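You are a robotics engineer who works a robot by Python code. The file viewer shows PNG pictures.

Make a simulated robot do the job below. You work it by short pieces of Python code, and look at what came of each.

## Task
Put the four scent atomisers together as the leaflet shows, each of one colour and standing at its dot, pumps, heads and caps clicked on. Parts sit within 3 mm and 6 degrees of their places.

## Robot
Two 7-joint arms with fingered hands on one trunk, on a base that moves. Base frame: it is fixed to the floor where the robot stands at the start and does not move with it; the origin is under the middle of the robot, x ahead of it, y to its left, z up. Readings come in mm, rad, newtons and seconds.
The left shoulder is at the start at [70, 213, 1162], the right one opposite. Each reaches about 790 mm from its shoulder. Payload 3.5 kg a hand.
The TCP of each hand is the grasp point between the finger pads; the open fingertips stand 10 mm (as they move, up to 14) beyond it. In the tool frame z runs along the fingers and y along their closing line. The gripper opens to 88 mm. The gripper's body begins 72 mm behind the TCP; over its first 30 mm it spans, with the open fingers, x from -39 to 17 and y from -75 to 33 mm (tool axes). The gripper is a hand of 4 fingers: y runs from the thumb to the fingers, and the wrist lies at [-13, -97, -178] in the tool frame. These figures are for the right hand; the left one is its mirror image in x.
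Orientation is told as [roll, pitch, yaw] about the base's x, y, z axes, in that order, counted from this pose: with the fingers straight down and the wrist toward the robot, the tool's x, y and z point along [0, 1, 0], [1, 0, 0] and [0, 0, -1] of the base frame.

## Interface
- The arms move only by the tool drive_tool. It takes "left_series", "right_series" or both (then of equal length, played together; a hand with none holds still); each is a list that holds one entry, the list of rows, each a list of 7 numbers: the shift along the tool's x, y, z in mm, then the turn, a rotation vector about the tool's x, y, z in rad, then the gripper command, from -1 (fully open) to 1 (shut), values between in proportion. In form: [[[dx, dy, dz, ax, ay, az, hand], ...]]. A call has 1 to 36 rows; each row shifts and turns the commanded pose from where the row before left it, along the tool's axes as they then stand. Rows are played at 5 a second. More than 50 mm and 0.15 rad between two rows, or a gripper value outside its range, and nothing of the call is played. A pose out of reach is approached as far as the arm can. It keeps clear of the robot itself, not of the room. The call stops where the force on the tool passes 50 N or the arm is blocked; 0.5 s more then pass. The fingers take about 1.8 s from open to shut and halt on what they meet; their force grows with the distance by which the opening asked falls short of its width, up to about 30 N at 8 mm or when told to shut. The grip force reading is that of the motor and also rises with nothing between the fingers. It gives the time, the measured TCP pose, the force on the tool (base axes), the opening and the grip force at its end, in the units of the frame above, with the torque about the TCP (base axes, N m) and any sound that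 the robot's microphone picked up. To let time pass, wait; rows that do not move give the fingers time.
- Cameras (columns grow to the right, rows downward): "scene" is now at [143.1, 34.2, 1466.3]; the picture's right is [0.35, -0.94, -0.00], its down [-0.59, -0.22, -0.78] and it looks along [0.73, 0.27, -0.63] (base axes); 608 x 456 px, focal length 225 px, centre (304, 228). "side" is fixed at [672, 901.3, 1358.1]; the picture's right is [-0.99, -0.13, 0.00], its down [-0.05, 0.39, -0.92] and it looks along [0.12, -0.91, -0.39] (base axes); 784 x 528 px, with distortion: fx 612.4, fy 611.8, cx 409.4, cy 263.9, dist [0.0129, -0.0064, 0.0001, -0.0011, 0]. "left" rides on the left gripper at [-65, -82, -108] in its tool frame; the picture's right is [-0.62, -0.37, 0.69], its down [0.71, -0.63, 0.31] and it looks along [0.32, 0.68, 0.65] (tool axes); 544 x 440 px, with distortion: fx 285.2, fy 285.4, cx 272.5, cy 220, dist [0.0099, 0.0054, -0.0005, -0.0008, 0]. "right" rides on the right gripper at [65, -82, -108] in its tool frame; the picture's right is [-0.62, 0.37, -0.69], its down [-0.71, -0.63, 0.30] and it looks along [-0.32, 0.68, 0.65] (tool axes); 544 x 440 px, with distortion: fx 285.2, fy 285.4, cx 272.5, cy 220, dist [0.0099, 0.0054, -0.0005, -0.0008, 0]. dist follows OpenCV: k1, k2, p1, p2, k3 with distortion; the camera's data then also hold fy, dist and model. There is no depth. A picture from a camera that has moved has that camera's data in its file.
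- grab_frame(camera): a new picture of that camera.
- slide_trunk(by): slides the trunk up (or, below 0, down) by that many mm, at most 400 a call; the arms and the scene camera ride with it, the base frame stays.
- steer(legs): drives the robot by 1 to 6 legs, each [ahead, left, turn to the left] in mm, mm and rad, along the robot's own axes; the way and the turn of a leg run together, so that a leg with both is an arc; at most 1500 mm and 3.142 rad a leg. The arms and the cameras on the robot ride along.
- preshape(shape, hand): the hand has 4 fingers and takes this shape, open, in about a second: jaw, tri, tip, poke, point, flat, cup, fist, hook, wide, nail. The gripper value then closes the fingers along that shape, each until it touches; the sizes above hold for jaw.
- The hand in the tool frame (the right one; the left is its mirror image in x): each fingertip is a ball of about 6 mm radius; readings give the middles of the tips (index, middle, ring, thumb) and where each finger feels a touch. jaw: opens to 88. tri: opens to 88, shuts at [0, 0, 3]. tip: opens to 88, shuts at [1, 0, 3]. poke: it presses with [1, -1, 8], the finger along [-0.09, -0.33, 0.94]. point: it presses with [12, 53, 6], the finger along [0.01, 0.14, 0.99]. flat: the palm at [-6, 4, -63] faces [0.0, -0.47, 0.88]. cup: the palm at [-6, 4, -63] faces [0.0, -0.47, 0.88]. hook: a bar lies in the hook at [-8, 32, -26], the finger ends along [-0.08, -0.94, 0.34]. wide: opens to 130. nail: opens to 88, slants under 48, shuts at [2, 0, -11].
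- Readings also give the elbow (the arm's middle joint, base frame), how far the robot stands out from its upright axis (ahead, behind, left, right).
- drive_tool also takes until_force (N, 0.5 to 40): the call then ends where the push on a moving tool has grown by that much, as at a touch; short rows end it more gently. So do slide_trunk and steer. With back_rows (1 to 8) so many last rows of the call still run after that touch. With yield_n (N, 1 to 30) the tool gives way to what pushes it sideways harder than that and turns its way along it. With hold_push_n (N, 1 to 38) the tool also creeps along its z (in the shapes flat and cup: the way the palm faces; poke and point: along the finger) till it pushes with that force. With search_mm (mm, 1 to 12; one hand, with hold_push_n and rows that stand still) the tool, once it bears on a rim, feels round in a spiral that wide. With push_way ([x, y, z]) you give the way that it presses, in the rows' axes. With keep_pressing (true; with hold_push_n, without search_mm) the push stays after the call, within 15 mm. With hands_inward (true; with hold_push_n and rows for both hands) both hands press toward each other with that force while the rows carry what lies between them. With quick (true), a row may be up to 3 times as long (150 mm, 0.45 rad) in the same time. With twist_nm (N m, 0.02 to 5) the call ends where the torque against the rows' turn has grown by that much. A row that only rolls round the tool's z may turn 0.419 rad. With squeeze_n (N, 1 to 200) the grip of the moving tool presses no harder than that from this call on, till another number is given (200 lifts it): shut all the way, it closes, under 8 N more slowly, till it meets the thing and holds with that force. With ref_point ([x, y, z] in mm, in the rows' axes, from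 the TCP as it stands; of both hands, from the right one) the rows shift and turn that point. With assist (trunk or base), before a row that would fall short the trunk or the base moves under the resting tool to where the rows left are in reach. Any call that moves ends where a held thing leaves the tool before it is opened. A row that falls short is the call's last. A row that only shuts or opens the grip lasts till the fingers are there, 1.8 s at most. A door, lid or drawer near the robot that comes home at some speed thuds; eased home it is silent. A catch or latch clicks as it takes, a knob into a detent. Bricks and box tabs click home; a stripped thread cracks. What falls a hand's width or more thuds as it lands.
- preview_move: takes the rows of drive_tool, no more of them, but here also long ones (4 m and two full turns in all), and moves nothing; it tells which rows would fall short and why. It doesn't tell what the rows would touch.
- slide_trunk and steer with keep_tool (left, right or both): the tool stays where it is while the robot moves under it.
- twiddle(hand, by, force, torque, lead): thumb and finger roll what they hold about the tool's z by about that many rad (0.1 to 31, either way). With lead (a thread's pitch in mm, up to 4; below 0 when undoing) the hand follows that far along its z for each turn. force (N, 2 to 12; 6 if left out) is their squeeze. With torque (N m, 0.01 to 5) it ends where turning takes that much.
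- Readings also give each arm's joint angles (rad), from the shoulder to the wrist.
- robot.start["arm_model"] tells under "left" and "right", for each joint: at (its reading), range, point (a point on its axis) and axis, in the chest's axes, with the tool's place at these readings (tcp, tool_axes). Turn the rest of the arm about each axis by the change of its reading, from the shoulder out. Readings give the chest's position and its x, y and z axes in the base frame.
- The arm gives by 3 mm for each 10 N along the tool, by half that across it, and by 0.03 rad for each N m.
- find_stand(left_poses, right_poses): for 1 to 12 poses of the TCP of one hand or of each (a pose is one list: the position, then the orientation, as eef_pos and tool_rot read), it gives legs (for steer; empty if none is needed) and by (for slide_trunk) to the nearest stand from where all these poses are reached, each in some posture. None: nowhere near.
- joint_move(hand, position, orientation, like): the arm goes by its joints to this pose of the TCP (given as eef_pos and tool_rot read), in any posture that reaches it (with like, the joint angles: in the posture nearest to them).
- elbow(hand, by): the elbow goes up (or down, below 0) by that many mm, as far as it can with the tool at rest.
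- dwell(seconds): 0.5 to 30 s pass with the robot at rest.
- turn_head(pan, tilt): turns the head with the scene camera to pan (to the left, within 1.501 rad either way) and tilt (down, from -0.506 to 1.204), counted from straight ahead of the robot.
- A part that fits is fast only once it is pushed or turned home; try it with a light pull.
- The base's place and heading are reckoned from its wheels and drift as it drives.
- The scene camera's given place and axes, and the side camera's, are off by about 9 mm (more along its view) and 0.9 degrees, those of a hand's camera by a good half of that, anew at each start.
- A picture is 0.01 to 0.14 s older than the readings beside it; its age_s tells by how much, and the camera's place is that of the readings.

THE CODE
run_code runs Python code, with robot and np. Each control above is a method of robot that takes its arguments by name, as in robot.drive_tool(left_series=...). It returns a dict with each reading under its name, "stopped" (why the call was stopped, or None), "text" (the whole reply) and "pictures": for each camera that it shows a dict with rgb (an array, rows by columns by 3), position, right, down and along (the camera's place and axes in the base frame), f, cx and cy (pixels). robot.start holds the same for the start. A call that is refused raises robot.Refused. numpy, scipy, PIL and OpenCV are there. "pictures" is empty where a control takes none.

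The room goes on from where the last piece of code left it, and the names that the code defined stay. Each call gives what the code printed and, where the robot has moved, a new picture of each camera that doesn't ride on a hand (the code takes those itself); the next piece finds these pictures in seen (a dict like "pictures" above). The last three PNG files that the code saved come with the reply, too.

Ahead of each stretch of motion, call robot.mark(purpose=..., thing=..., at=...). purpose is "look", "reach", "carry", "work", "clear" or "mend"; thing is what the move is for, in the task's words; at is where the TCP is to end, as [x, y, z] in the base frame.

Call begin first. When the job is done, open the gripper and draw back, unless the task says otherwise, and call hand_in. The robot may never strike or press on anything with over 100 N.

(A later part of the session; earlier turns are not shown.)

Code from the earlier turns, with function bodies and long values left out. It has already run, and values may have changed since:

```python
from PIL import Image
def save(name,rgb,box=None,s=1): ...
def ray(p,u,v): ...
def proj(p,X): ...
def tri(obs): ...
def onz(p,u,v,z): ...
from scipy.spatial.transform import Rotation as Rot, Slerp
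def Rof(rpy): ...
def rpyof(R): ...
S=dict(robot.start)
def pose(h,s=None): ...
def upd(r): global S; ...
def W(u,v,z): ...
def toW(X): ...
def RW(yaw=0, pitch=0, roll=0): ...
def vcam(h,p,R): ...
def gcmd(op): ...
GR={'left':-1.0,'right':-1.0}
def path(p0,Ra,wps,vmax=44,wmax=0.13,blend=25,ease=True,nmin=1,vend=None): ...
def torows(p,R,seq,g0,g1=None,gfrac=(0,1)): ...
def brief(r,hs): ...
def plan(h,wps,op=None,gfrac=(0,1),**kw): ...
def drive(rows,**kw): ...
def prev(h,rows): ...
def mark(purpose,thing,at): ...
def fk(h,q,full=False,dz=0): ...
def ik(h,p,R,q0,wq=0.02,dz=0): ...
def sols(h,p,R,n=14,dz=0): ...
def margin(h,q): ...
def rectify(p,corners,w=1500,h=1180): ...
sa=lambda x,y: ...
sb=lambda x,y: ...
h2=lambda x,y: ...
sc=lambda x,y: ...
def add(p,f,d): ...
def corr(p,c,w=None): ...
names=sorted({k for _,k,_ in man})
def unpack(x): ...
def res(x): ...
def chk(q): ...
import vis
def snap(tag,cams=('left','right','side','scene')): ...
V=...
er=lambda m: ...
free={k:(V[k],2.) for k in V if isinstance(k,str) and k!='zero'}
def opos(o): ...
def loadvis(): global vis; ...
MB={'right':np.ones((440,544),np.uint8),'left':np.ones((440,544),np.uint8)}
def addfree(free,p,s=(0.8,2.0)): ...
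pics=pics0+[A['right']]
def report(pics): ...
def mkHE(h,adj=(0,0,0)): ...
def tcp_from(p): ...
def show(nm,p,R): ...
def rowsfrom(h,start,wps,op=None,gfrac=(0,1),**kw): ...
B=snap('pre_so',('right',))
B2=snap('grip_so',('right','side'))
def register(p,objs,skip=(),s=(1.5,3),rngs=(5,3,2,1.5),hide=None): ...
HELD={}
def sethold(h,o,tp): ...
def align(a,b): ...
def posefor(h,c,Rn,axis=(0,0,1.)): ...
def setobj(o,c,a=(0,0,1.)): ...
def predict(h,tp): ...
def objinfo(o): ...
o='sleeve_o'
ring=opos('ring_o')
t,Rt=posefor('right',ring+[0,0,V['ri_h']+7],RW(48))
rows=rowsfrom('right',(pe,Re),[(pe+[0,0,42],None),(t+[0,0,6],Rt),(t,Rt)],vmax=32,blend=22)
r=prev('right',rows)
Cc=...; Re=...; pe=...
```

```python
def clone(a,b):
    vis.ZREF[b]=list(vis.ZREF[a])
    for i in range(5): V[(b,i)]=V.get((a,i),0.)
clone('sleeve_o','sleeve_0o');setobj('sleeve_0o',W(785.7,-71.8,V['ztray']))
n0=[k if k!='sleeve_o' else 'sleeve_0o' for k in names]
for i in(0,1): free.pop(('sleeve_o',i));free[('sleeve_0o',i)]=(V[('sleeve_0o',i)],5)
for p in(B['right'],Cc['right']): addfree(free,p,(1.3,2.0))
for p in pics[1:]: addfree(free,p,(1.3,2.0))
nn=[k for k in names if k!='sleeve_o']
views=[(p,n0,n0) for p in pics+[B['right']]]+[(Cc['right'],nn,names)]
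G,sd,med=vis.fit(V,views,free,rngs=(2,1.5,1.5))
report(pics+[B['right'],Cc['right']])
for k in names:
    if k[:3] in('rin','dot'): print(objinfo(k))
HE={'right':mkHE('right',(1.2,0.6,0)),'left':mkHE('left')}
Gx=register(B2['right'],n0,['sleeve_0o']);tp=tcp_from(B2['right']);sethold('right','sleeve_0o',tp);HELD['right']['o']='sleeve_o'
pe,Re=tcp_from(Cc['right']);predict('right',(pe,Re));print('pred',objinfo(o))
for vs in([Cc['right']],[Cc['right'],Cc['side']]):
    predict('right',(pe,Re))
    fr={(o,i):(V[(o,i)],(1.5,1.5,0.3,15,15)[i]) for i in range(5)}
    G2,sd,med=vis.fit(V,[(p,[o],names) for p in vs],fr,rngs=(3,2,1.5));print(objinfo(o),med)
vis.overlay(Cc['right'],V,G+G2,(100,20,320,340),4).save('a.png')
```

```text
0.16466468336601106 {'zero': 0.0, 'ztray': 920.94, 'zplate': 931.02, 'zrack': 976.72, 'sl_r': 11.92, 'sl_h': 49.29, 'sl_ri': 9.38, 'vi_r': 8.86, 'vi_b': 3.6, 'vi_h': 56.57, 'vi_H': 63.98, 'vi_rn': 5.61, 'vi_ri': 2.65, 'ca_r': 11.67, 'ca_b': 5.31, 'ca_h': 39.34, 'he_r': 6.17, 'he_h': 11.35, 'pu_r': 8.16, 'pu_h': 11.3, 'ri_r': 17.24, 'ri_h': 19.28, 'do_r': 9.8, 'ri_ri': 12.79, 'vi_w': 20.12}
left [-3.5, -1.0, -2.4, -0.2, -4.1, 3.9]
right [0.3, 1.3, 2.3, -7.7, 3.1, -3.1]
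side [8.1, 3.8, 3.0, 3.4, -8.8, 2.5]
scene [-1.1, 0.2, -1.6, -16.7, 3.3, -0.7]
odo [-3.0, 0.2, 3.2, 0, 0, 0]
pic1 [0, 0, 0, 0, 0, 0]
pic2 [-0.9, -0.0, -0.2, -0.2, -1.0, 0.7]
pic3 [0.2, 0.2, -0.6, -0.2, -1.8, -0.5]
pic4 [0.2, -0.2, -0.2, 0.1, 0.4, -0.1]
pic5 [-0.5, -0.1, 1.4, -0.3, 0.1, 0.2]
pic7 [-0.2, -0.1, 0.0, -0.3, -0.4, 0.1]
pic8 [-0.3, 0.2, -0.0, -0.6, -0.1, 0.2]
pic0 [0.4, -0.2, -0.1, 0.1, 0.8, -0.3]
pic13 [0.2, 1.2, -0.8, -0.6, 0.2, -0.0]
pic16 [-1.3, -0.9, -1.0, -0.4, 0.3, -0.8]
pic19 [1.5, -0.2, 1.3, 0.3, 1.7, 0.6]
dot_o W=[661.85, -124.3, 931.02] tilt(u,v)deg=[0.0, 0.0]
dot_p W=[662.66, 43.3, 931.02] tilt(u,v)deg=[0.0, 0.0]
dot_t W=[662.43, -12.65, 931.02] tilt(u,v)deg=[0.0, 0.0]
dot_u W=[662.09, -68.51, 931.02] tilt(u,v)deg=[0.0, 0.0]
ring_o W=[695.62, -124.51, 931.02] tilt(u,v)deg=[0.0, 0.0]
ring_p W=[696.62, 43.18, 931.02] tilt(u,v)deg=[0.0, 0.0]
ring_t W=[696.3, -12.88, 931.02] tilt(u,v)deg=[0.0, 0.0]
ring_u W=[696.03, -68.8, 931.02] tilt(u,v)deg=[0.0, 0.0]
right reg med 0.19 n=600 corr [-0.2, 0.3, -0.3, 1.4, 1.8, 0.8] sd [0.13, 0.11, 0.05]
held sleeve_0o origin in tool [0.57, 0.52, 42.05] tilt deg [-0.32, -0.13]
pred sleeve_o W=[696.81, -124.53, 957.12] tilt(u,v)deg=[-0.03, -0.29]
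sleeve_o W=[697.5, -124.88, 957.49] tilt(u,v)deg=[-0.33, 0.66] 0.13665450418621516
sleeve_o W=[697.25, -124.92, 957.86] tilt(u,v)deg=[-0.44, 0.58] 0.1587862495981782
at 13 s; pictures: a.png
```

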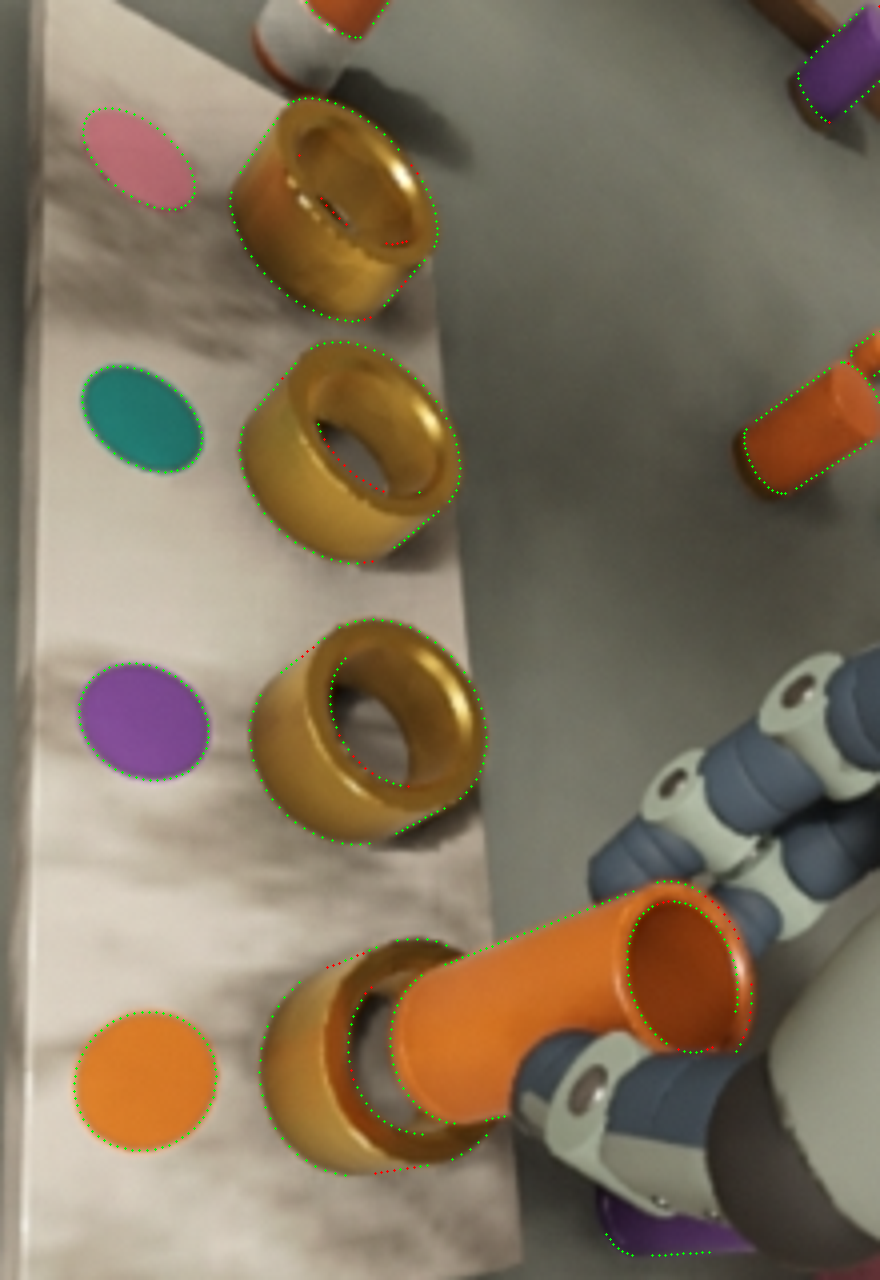

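```python
def wrows(h,R,steps,g=None):
    """steps: world shifts, one per row"""
    return [[*map(float,R.T@np.array(s,float)),0,0,0,GR[h] if g is None else g] for s in steps]
c=opos('sleeve_o');d=opos('ring_o')-c;print(toW(d))
mark('carry','orange sleeve',pe+d)
steps=[[d[0],d[1],-2.5],[0,0,-2]]+[[0,0,-4]]*6
r=drive({'right':wrows('right',Re,steps)},until_force=4)
def look(h,tag,held=None,side=True,zs=0.4,rng=(4,2,1.5),ts=15):
    q=snap(tag,(h,'side') if side else (h,))
    if held: predict(h,pose(h))
    G=register(q[h],names,[held] if held else []);tp=tcp_from(q[h]);show('vision tcp',*tp);G2=[]
    if held:
        predict(h,tp);print('pred',objinfo(held))
        fr={(held,i):(V[(held,i)],(1.5,1.5,zs,ts,ts)[i]) for i in range(5)}
        G2,sd,med=vis.fit(V,[(p,[held],names) for p in q.values()],fr,rngs=rng);print('fit ',objinfo(held),'med %.2f'%med,[sum(len(g['ph']) for g in G2 if g['p'] is p) for p in q.values()])
    q['G']=G+G2;q['tp']=tp
    return q
def around(p,X,half=(70,60)):
    x,y=vis.pj(p,vis.campose(p,V),X)[0];return (int(x-half[0]),int(y-half[1]),int(x+half[0]),int(y+half[1]))
def sheet(q,h,X,name='a.png'):
    a=vis.overlay(q[h],V,q['G'],around(q[h],X,(110,100)),4)
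    ims=[a]
    if 'side' in q: ims.append(vis.overlay(q['side'],V,q['G'],around(q['side'],X,(45,50)),8))
    im=Image.new('RGB',(sum(i.width for i in ims),800));x=0
    for i in ims: im.paste(i,(x,0));x+=i.width
    im.save(name)
q=look('right','in_ring_o','sleeve_o',zs=1);sheet(q,'right',opos('sleeve_o')+[0,0,30])
```

```text
[ -1.6   0.4 -26.8]
t=15.7 right W=[694.58, -126.54, 972.9] rpy=[-0.17, -0.17, 47.67] F=[-0.3, 0.2, 2.2] M=[0.0, 0.0, 0.02] open=17.2 gf=12.2 stop=stopped in row 8 (right hand): the force on the tool changed by as much as was asked; the commanded pose now lies on the row's line, as far along as the tool got
   >> right joints allow a turn about the tool's z of: [0.524, -2.618] | stopped in row 8 (right hand): the force on the tool changed by as much as was asked; the commanded pose now lies on the row's line, as far along as the tool got
    right_touch [[6.7, 9.1, 2.4], [-5.1, 11.4, 2.8], None, [-2.2, -11.2, 2.3]]
right reg med 0.15 n=828 corr [0.8, -1.4, 0.5, -1.4, 1.5, 0.7] sd [0.11, 0.09, 0.07]
vision tcp [695.04, -125.0, 971.99] [-0.15, -0.15, 47.56]
pred sleeve_o W=[695.13, -124.22, 929.94] tilt(u,v)deg=[-0.06, -0.32]
fit  sleeve_o W=[696.22, -124.79, 931.11] tilt(u,v)deg=[-0.94, 0.11] med 0.23 [96, 33]
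at 16 s; pictures: scene, side, a.png
```

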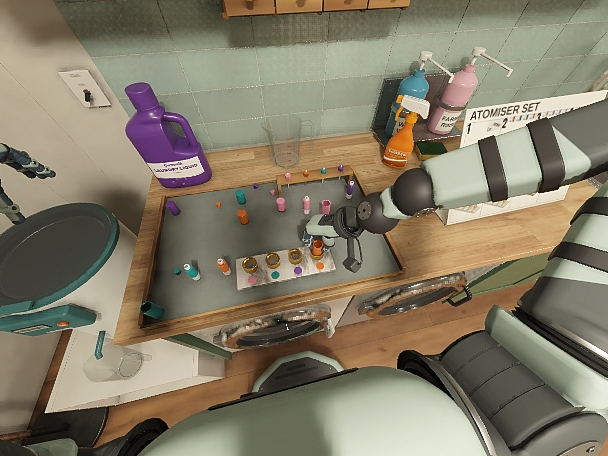

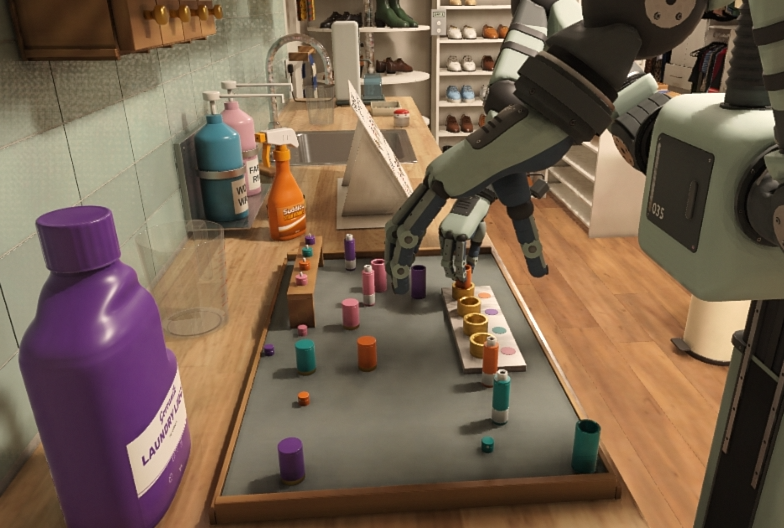

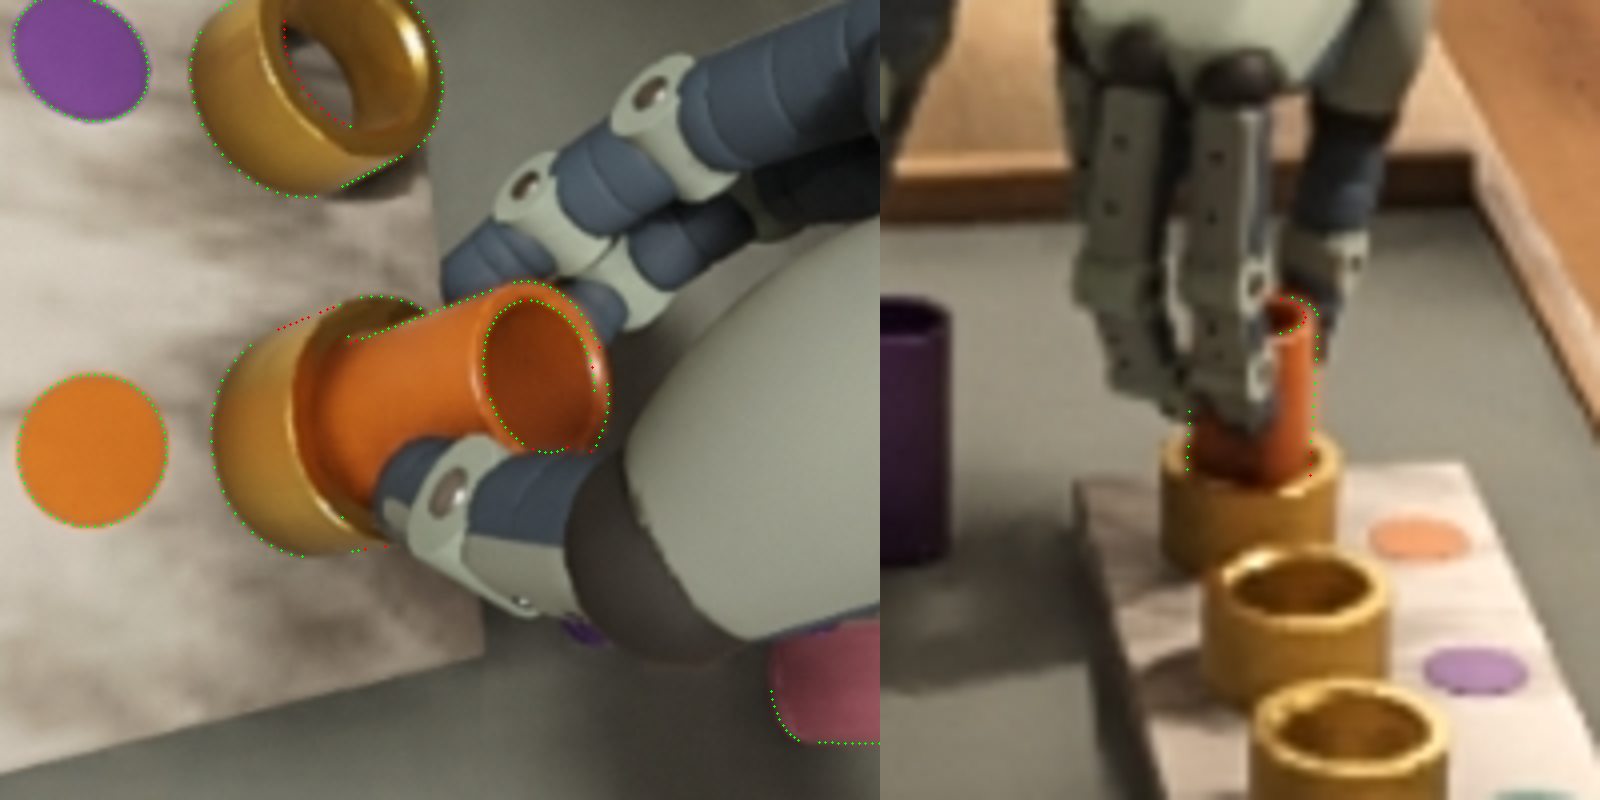

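```python
TP={'right':q['tp']}
HT={'sleeve':'sl_h','vial':'vi_H','pump':'pu_h','head':'he_h','cap':'ca_h'}
def release(h,op):
    o=HELD[h]['o'];mark('clear',NM(o),TP[h][0]);r=drive({h:[[0,0,0,0,0,0,gcmd(op)]]});return r
COL={'o':'orange','u':'purple','t':'teal','p':'pink'}
def NM(o): return COL[o[-1]]+' '+vis.kind(o)
def go(h,wps,op=None,check=True,dkw={},pre=(),**kw):
    rows=list(pre)
    if pre: g0=GR[h];GR[h]=pre[-1][6]
    rows+=rowsfrom(h,TP[h],wps,op=op,**kw)
    if pre: GR[h]=g0
    if check:
        r=robot.preview_move(**{h+'_series':[rows]})
        if 'short' in r['text']: print(r['text']);raise RuntimeError('would fall short')
    r=drive({h:rows},**dkw);TP[h]=(np.array(wps[-1][0],float),[w[1] for w in [(0,TP[h][1])]+list(wps) if w[1] is not None][-1]);return r
def see(h,tag,held=None,at=None,**kw):
    q=look(h,tag,held,**kw);TP[h]=q['tp']
    if at is not None: sheet(q,h,at)
    return q
def openrow(op): return [[0,0,0,0,0,0,gcmd(op)]]
setobj('sleeve_o',opos('ring_o'))
t=opos('sleeve_u')+[0,0,V['sl_h']+18]
release('right',40)
mark('reach','purple sleeve',t)
p0=TP['right'][0]
go('right',[(p0+[0,0,32],None),(t+[0,0,14],RW(45)),(t,None)],vmax=30,blend=15)
q=see('right','hov_su',at=opos('sleeve_u')+[0,0,30]);print(toW(t))
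```

```text
t=17.2 right W=[695.14, -125.44, 972.3] rpy=[-0.17, -0.06, 47.67] F=[0.4, 0.6, 0.2] M=[-0.03, 0.02, 0.03] open=39.3 gf=0.2 stop=None
   >> right joints allow a turn about the tool's z of: [0.524, -2.618]
t=19.1 right W=[762.33, -154.34, 988.8] rpy=[-0.06, -0.06, 45.38] F=[0.1, 0.0, -0.4] M=[0.01, 0.01, 0.0] open=39.1 gf=0.0 stop=None
   >> right joints allow a turn about the tool's z of: [2.967, -2.793]
right reg med 0.24 n=875 corr [0.3, -0.9, 1.1, -1.5, 0.9, 0.6] sd [0.09, 0.07, 0.05]
vision tcp [763.05, -152.86, 987.51] [0.01, 0.07, 45.24]
[ 762.8 -153.1  988.2]
at 19 s; pictures: scene, side, a.png
```

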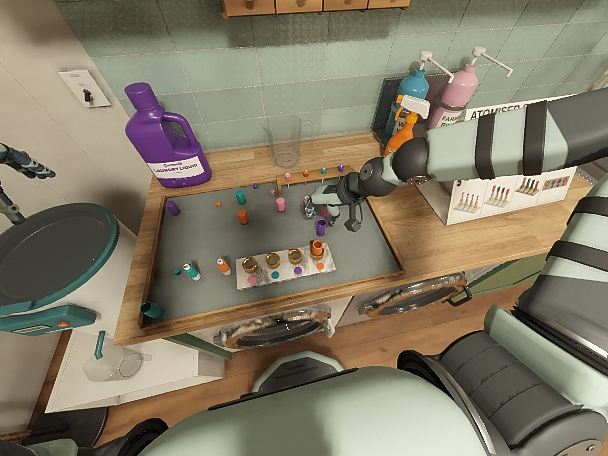

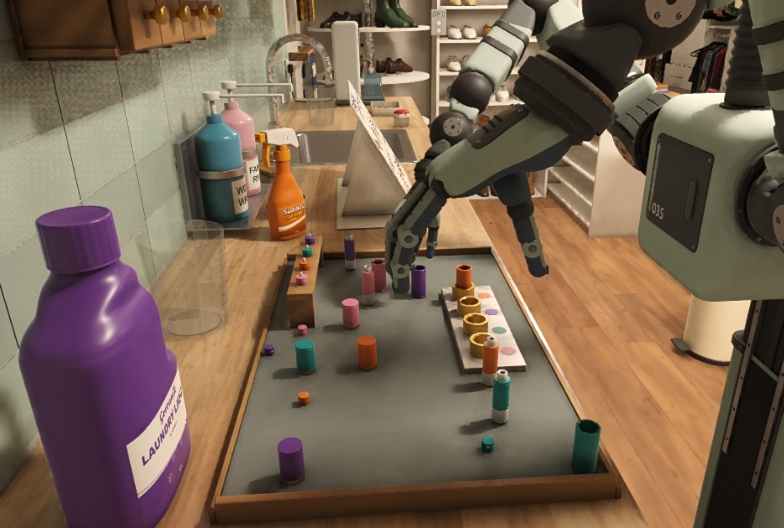

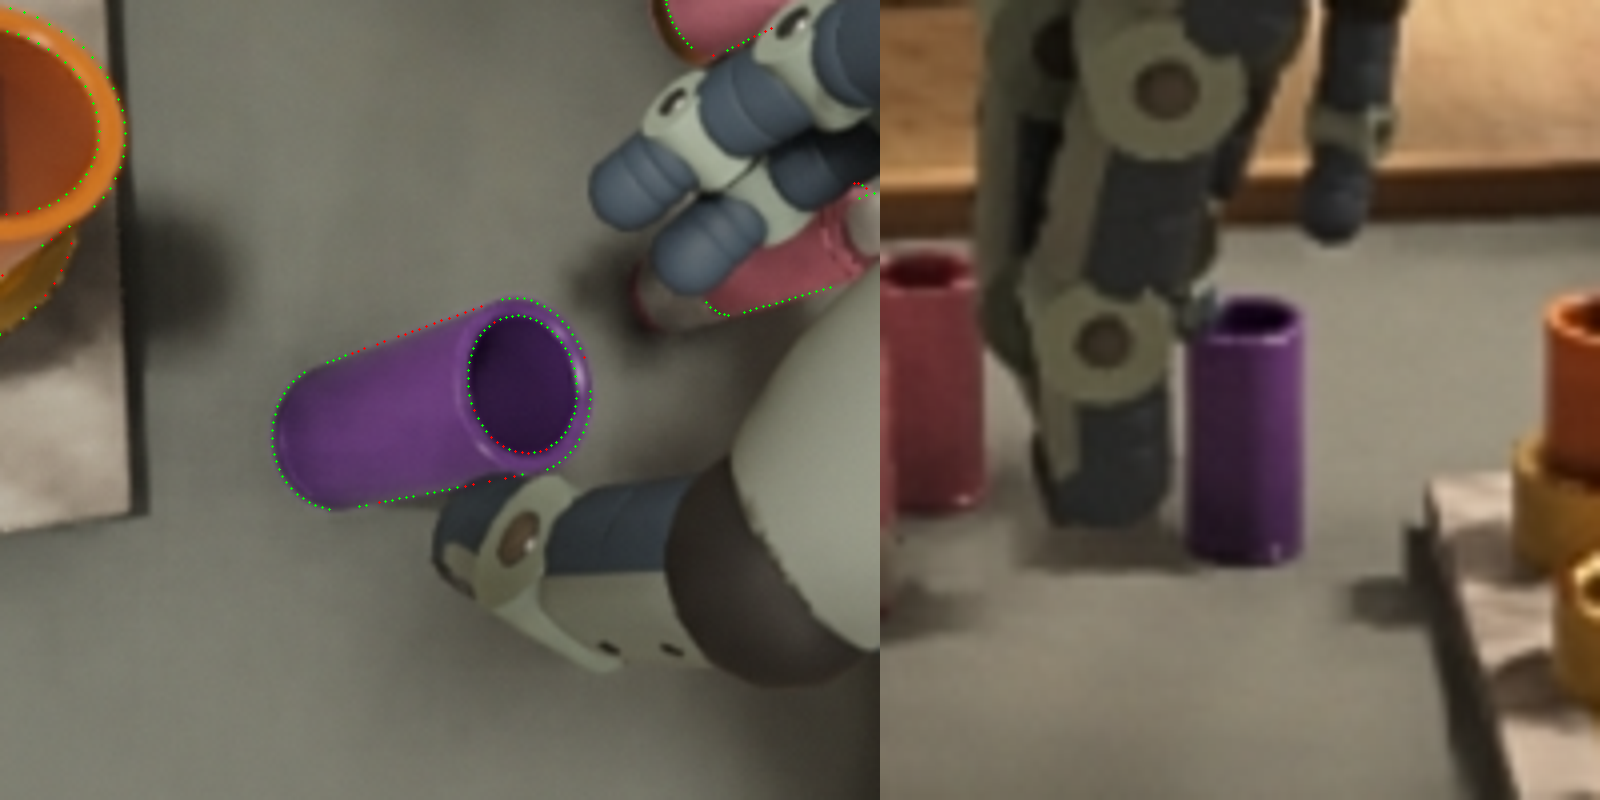

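```python
def refit(q,objs,s=(1.5,1.5,0.3,10,10),rng=(3,2,1.5)):
    ps=[p for p in q.values() if isinstance(p,dict) and 'rgb' in p]
    fr={(o,i):(V.get((o,i),0.),s[i]) for o in objs for i in range(5)}
    for p in ps:
        if p['cam'] in MB: addfree(fr,p,(1.5,3))
    vs=[(p,[n for n in names if n not in [H['o'] for H in HELD.values() if H] or n in objs] if p['cam'] in MB else objs,names) for p in ps]
    G,sd,med=vis.fit(V,vs,fr,rngs=rng);q['G']=G
    for o in objs: print('refit',objinfo(o),[sum(len(g['ph']) for g in G if g['p'] is p and g['o']==o) for p in ps])
    for p in ps:
        if p['cam'] in MB and p['cam']==next(iter(q)): q['tp']=tcp_from(p);TP[p['cam']]=q['tp']
GC={'right':np.array([0.3,0.3]),'left':np.array([0.,0.])}
def pick(h,o,below,sq=12,op=None,Rn=None,vmax=14):
    c,Ro=vis.opose(o,V);Rn=TP[h][1] if Rn is None else Rn
    t=c+Ro[:,2]*(V[HT[vis.kind(o)]]-below)-Rn[:,:2]@GC[h]
    mark('reach',NM(o),t)
    p0=TP[h][0];mid=np.r_[t[:2],p0[2]-min(6,(p0[2]-t[2])/3)]
    rows=rowsfrom(h,TP[h],[(mid,Rn),(t,None)],op=op,vmax=vmax,blend=4,nmin=3)
    rows+=[[0,0,0,0,0,0,rows[-1][6]],[0,0,0,0,0,0,1.0]]
    r=drive({h:rows},squeeze_n=sq);TP[h]=(t,Rn)
    HELD[h]=None
    q=snap('grip_'+o,(h,'side'));q['G']=register(q[h],names,[o]);TP[h]=q['tp']=tcp_from(q[h]);show('vision tcp',*TP[h]);show('target    ',t,Rn)
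    fr={(o,i):(V.get((o,i),0.),(1.5,1.5,0.2,15,15)[i]) for i in range(5)}
    G2,sd,med=vis.fit(V,[(q[h],[o],names),(q['side'],[o],names)],fr,rngs=(4,2,1.5));q['G']+=G2
    print('moved',np.round(toW(opos(o)-c),2).tolist(),objinfo(o),S[h+'_fingertips']);sethold(h,o,TP[h])
    return q
def carry(h,c,Rn,lift,via=(),vmax=34,over=8,blend=22,axis=(0,0,1.)):
    o=HELD[h]['o'];t,Rt=posefor(h,c,Rn,axis);mark('carry',NM(o),t);p0=TP[h][0]
    go(h,[(p0+[0,0,lift],None),*via,(t+[0,0,over],Rt),(t,Rt)],vmax=vmax,blend=blend);show('target    ',t,Rt)
    q=see(h,'hov_'+o,o,at=np.array(c)+[0,0,10]);print('off target',np.round(toW(opos(o)-c),2).tolist());return q
HELD['right']=None
refit(q,['sleeve_o','sleeve_u'],s=(1,1,0.1,3,3))
q=pick('right','sleeve_u',8,op=34)
assert 15<S['right_opening']<25
q=carry('right',opos('ring_u')+[0,0,V['ri_h']+6],RW(45),lift=62,over=18)
```

```text
refit sleeve_o W=[695.34, -124.56, 931.04] tilt(u,v)deg=[-0.08, -0.15] [119, 61]
refit sleeve_u W=[762.83, -153.18, 920.9] tilt(u,v)deg=[-0.16, -0.04] [147, 64]
t=21.3 right W=[762.14, -154.71, 965.9] rpy=[-0.06, -0.06, 45.38] F=[-0.2, 0.2, 1.0] M=[0.01, 0.02, 0.0] open=17.7 gf=6.2 stop=None
   >> right joints allow a turn about the tool's z of: [4.538, -2.793]
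    right_touch [[6.0, 11.2, 2.8], [-5.0, 12.2, 3.5], None, [-0.9, -10.1, 3.0]]
right reg med 0.20 n=633 corr [0.1, 0.1, 1.3, -0.9, 1.3, 1.7] sd [0.08, 0.06, 0.07]
vision tcp [762.57, -153.65, 963.8] [-0.03, 0.0, 45.22]
target     [762.72, -153.63, 962.19] [-0.03, -0.01, 45.22]
moved [-0.37, -0.71, -0.06] sleeve_u W=[762.46, -153.89, 920.84] tilt(u,v)deg=[0.27, 0.66] [[7.3, 15.2, 2.7], [-7.4, 14.6, 2.6], [-21.2, -6.4, -48.0], [-0.4, -15.0, 2.0]]
held sleeve_u origin in tool [-0.06, -0.25, 42.96] tilt deg [0.24, 0.66]
t=23.3 right W=[695.82, -69.31, 999.7] rpy=[0.52, -0.57, 45.21] F=[0.1, -0.1, 0.4] M=[-0.03, 0.0, 0.01] open=18.8 gf=12.4 stop=None
   >> right joints allow a turn about the tool's z of: [1.571, -2.618]
    right_touch [[6.0, 10.5, 2.4], [-5.7, 11.2, 3.1], None, [0.1, -11.8, 2.3]]
target     [695.95, -69.06, 999.25] [0.24, -0.66, 45.0]
right reg med 0.15 n=1082 corr [1.4, -0.9, 1.2, 0.1, 0.8, 1.3] sd [0.1, 0.1, 0.05]
vision tcp [695.78, -69.03, 999.91] [0.47, -0.68, 45.14]
pred sleeve_u W=[695.76, -68.64, 956.96] tilt(u,v)deg=[0.14, -0.18]
fit  sleeve_u W=[696.09, -67.72, 957.18] tilt(u,v)deg=[0.74, -0.33] med 0.36 [95, 40]
off target [0.05, 1.08, 0.89]
at 23 s; pictures: scene, side, a.png
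```

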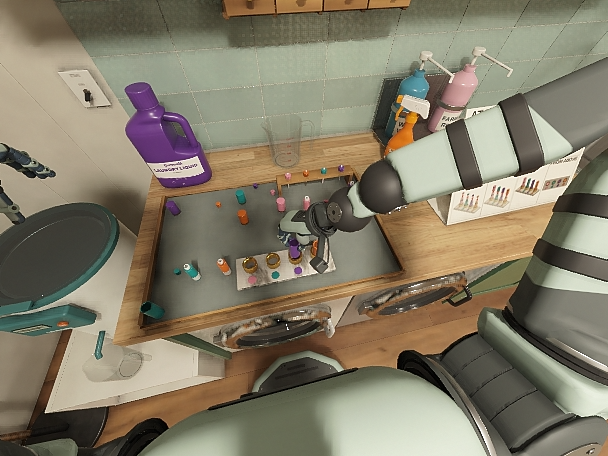

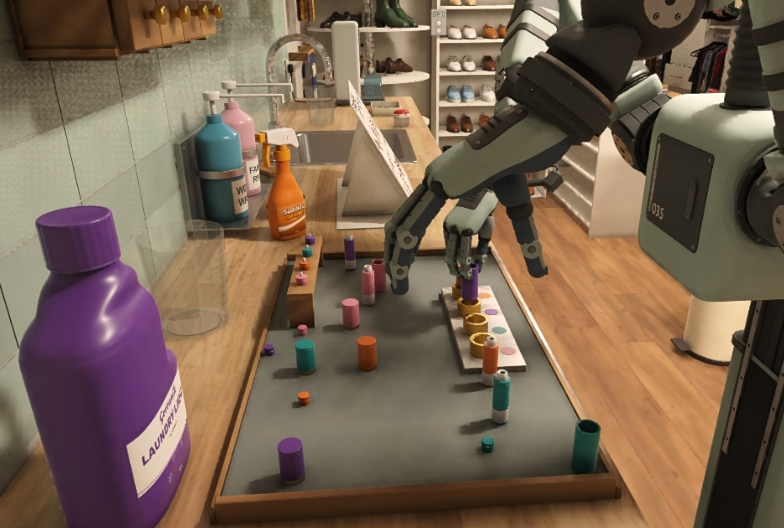

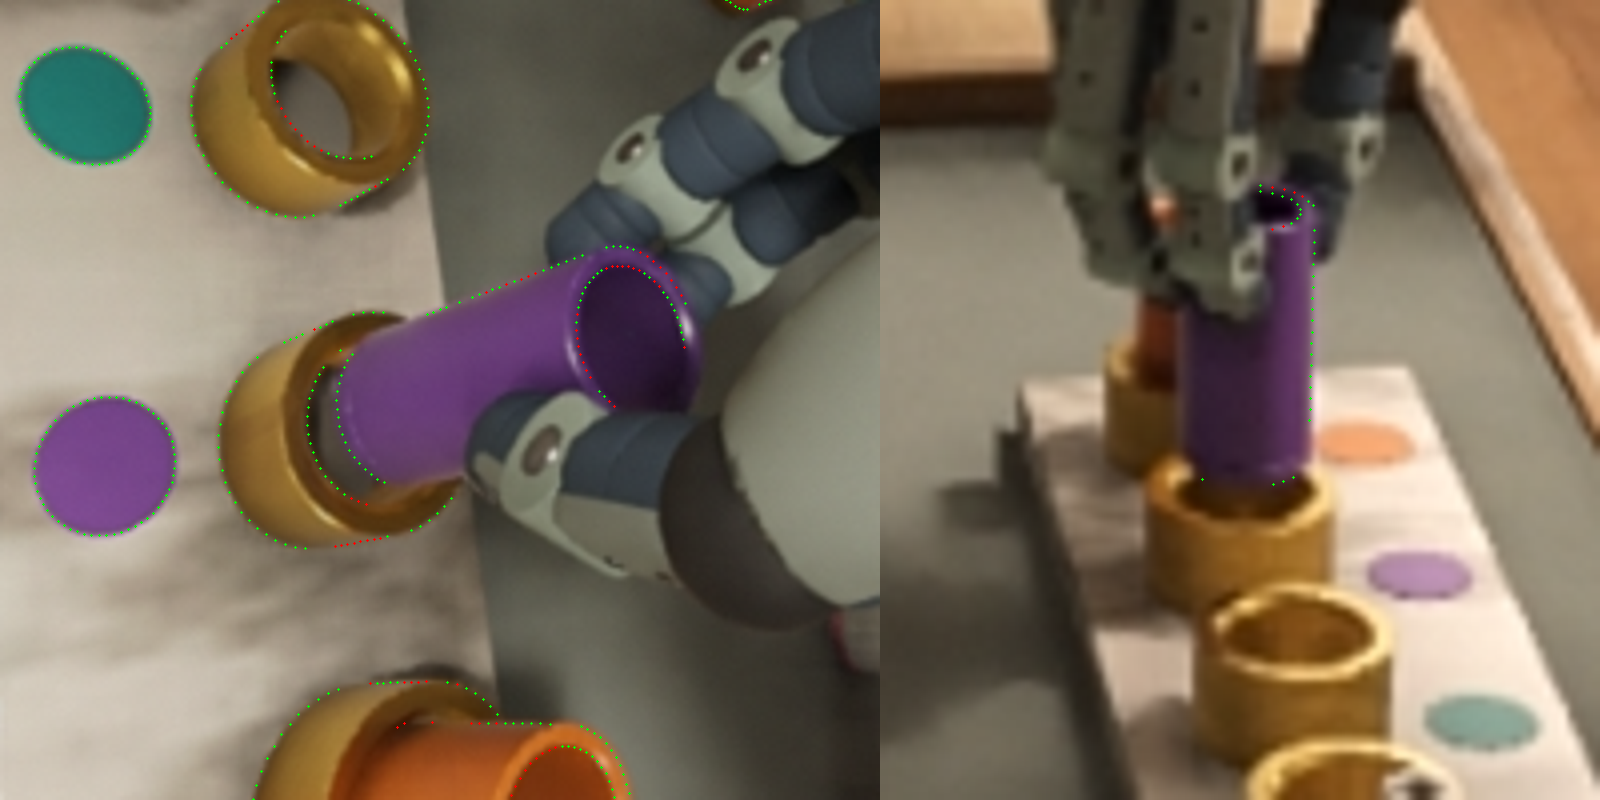

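```python
def heldfit(q,h,zs=1.0,ts=25,rng=(5,4,3,2,1.5,1.5),xs=2):
    o=HELD[h]['o'];ps=[p for p in q.values() if isinstance(p,dict) and 'rgb' in p]
    predict(h,q['tp']);fr={(o,i):(V[(o,i)],(xs,xs,zs,ts,ts)[i]) for i in range(5)}
    G2,sd,med=vis.fit(V,[(p,[o],names) for p in ps],fr,rngs=rng)
    print('fit ',objinfo(o),'med %.2f'%med,[sum(len(g['ph']) for g in G2 if g['p'] is p) for p in ps],'sd',[round(float(sd[(o,i)]),2) for i in range(5)])
    q['G']=[g for g in q['G'] if g['o']!=o]+G2
vis.HUE['u']=(283,32,0.22)
heldfit(q,'right');sheet(q,'right',opos('sleeve_u')+[0,0,10])
print('off',toW(opos('sleeve_u')-opos('ring_u')))
```

```text
fit  sleeve_u W=[695.94, -67.72, 957.35] tilt(u,v)deg=[1.1, -0.22] med 0.17 [102, 45] sd [0.15, 0.16, 0.19, 4.41, 4.22]
off [-0.1  1.1 26.3]
at 23 s; pictures: a.png
```

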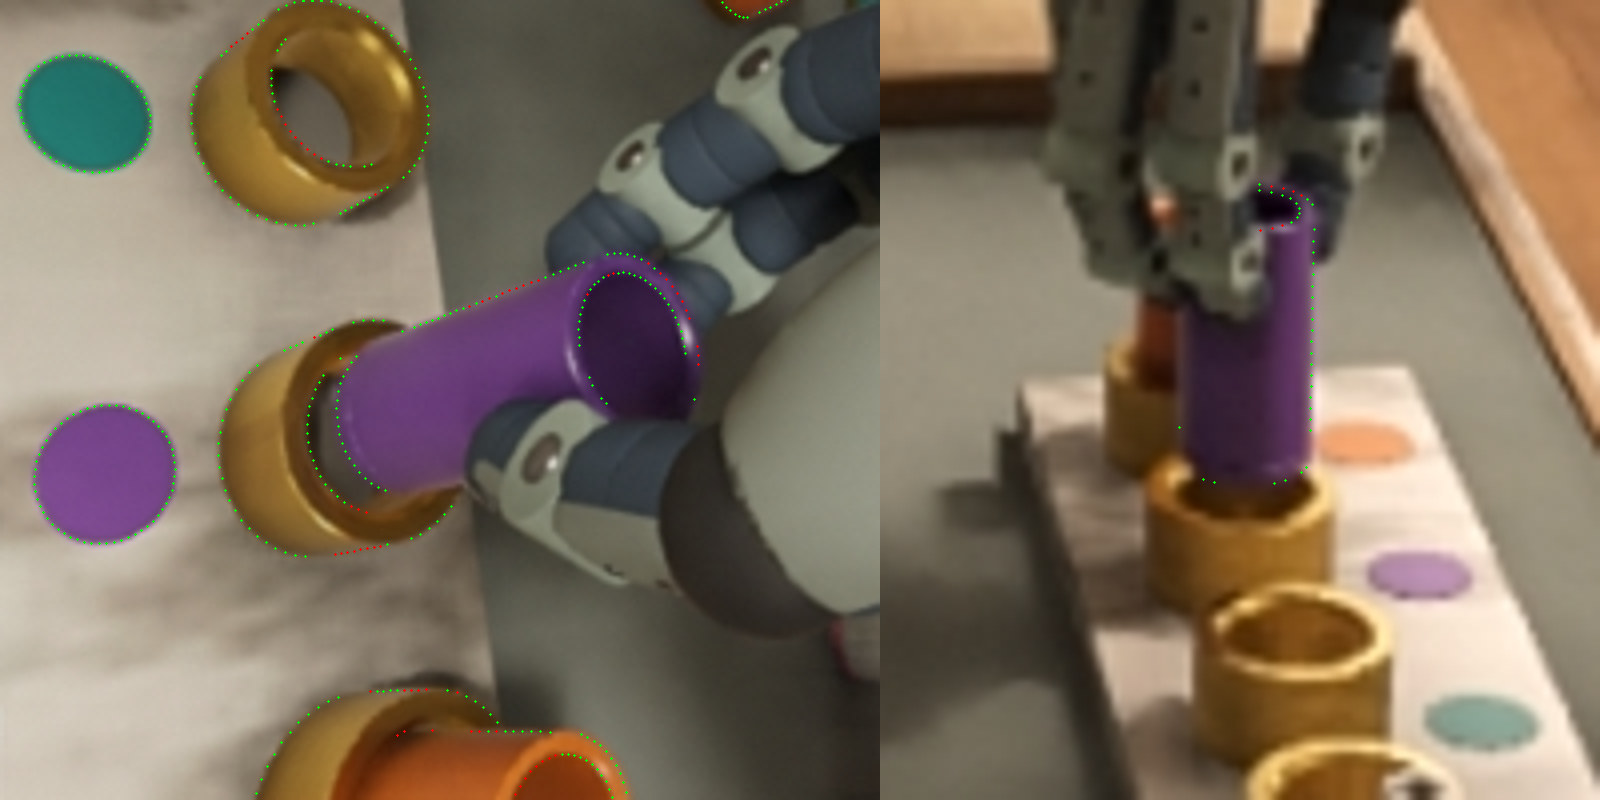

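```python
def lower(h,c,zentry,extra=1.5,force=4,step=4.5,axis=(0,0,1.),keep=False,purpose='carry',**dkw):
    """bring held origin to c (final); aligned at zentry first"""
    o=HELD[h]['o']
    if not keep: sethold(h,o,TP[h])
    ax=np.array(axis,float);c=np.array(c,float);ce=c+ax*(zentry-c[2])
    t1,Rt=posefor(h,ce,TP[h][1],ax);t2,_=posefor(h,c-ax*extra,TP[h][1],ax)
    mark(purpose,NM(o),t2+ax*extra)
    n=max(1,int(np.ceil(np.linalg.norm(t2-t1)/step)));p0=TP[h][0]
    a=t1.copy();a[2]=(p0[2]+t1[2])/2
    seq=[(a,Rt),(t1,Rt)]+[(t1+(t2-t1)*(i+1)/n,Rt) for i in range(n)]
    r=drive({h:torows(*TP[h],seq,GR[h])},until_force=force,**dkw);TP[h]=(t2,Rt);return r
lower('right',opos('ring_u'),opos('ring_u')[2]+V['ri_h']+2)
q=see('right','in_ring_u','sleeve_u',zs=1,at=opos('ring_u')+[0,0,30])
```

```text
held sleeve_u origin in tool [0.47, 0.53, 42.58] tilt deg [-0.47, 1.3]
t=25.7 right W=[695.9, -69.84, 974.1] rpy=[-0.52, -1.26, 45.26] F=[0.1, 0.3, 0.5] M=[-0.04, 0.02, 0.0] open=18.8 gf=11.8 stop=stopped in row 8 (right hand): the force on the tool changed by as much as was asked; the commanded pose now lies on the row's line, as far along as the tool got
   >> right joints allow a turn about the tool's z of: [1.222, -2.618] | stopped in row 8 (right hand): the force on the tool changed by as much as was asked; the commanded pose now lies on the row's line, as far along as the tool got
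    right_touch [[6.8, 11.5, 2.8], [-5.4, 12.2, 3.3], None, [-1.3, -11.2, 2.5]]
right reg med 0.18 n=1072 corr [0.8, 0.3, 0.4, 0.8, 0.3, 1.6] sd [0.08, 0.08, 0.04]
vision tcp [695.38, -70.55, 972.85] [-0.37, -1.25, 45.2]
pred sleeve_u W=[696.28, -69.38, 930.29] tilt(u,v)deg=[0.11, -0.03]
fit  sleeve_u W=[696.72, -69.32, 930.62] tilt(u,v)deg=[-0.23, -0.12] med 0.22 [74, 11]
at 26 s; pictures: scene, side, a.png
```

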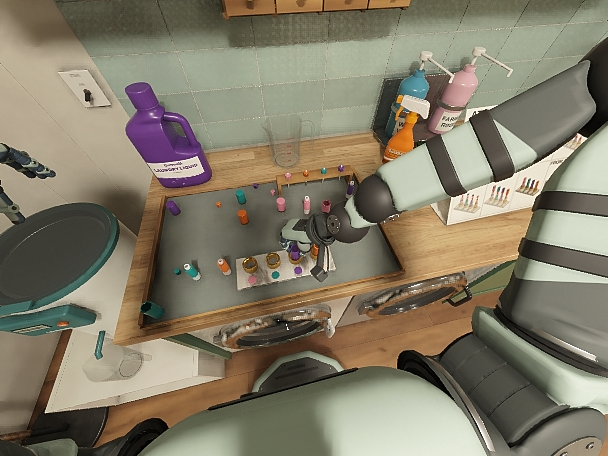

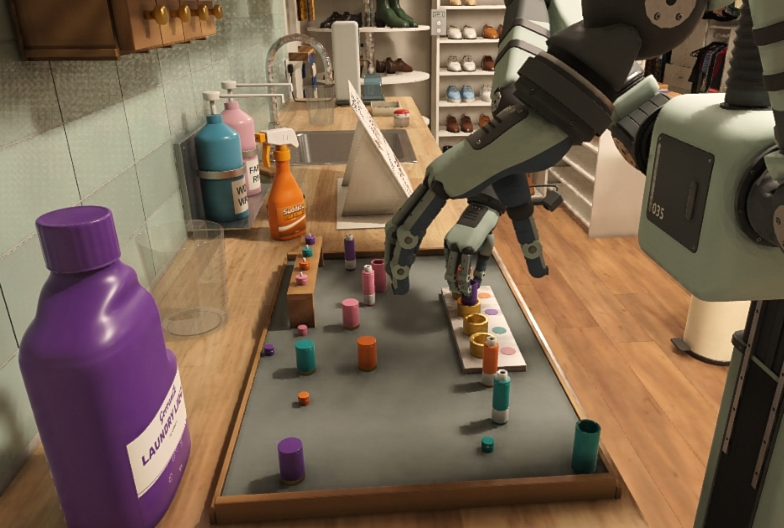

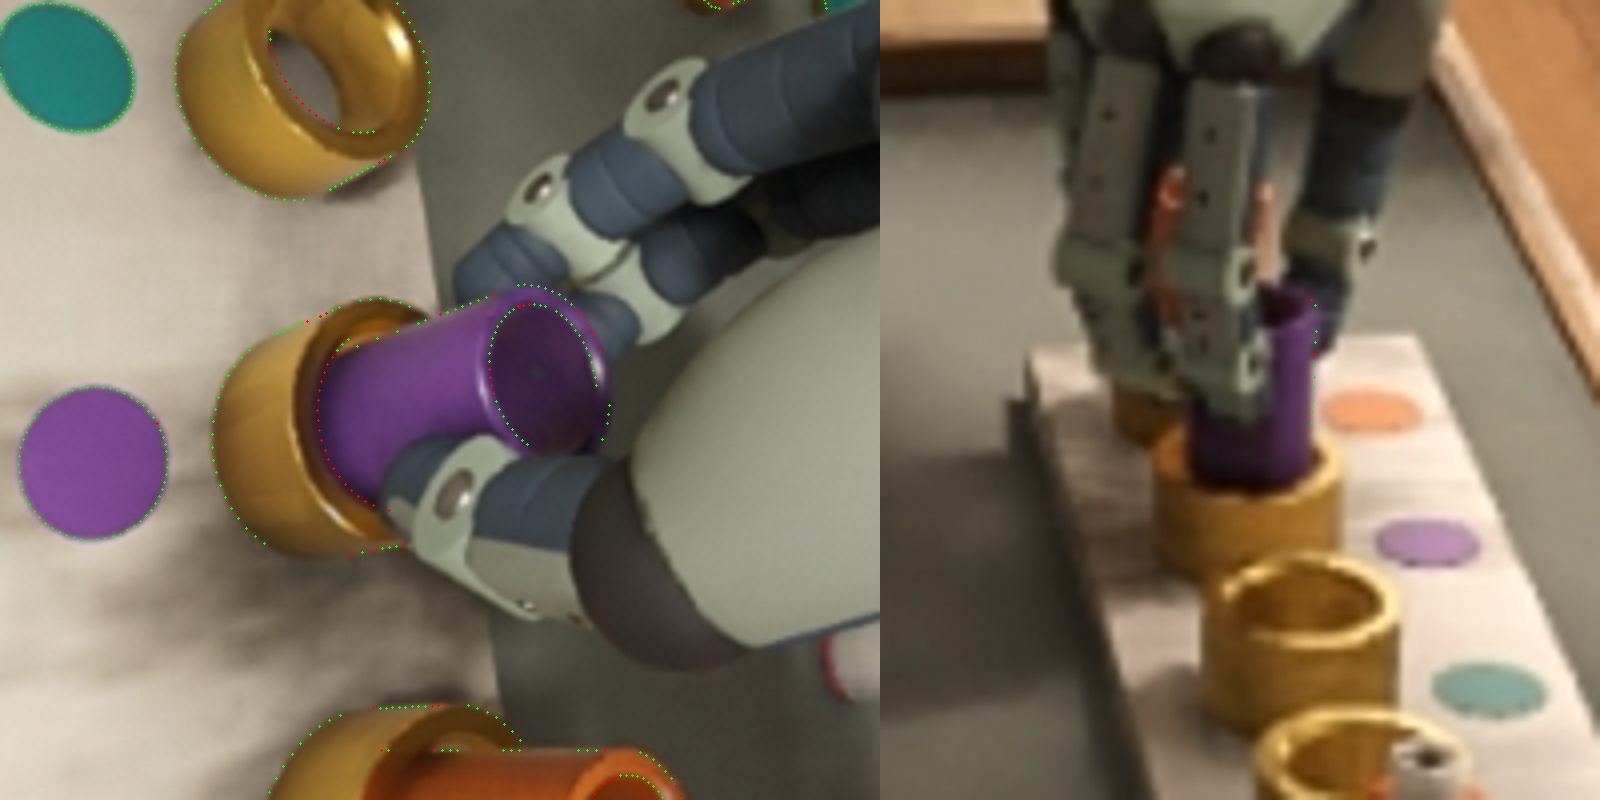

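```python
def nextto(h,o,yaw,op,lift,hover=18,over=14,via=(),vmax=36,pitch=0,blend=18,relop=None):
    if HELD.get(h): release(h,relop or op);HELD[h]=None
    t=opos(o)+[0,0,V[HT[vis.kind(o)]]+hover];mark('reach',NM(o),t);p0=TP[h][0]
    Rn=RW(yaw,pitch)
    go(h,[(p0+[0,0,lift],None),*via,(t+[0,0,over],Rn),(t,None)],vmax=vmax,blend=blend,op=op,gfrac=(0.3,0.9))
    q=see(h,'hov_'+o);show('target    ',t,Rn);return q
setobj('sleeve_u',opos('ring_u'))
q=nextto('right','sleeve_p',5,40,36,over=22)
refit(q,['sleeve_u','sleeve_p'],s=(1,1,0.1,3,3));sheet(q,'right',opos('sleeve_p')+[0,0,30])
```

```text
t=27.2 right W=[696.07, -69.98, 973.6] rpy=[-0.52, -1.26, 45.26] F=[0.4, -0.9, 0.3] M=[0.01, 0.01, -0.02] open=40.2 gf=0.1 stop=None
   >> right joints allow a turn about the tool's z of: [1.222, -2.618]
t=29.5 right W=[825.87, -184.37, 989.2] rpy=[-0.11, -0.17, 4.93] F=[-0.1, 0.9, 0.8] M=[-0.01, 0.0, 0.02] open=40.6 gf=0.1 stop=None
   >> right joints allow a turn about the tool's z of: [1.92, -4.014]
right reg med 0.22 n=460 corr [0.0, 1.1, -0.5, -0.4, -1.4, -0.2] sd [0.2, 0.19, 0.14]
vision tcp [824.2, -184.53, 987.45] [-0.01, -0.15, 5.01]
target     [825.01, -183.25, 988.23] [0.0, 0.0, 5.0]
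refit sleeve_u W=[696.34, -68.96, 931.02] tilt(u,v)deg=[-0.01, -0.01] [0, 28]
refit sleeve_p W=[825.09, -182.89, 920.92] tilt(u,v)deg=[-0.11, 0.07] [133, 61]
at 30 s; pictures: scene, side, a.png
```

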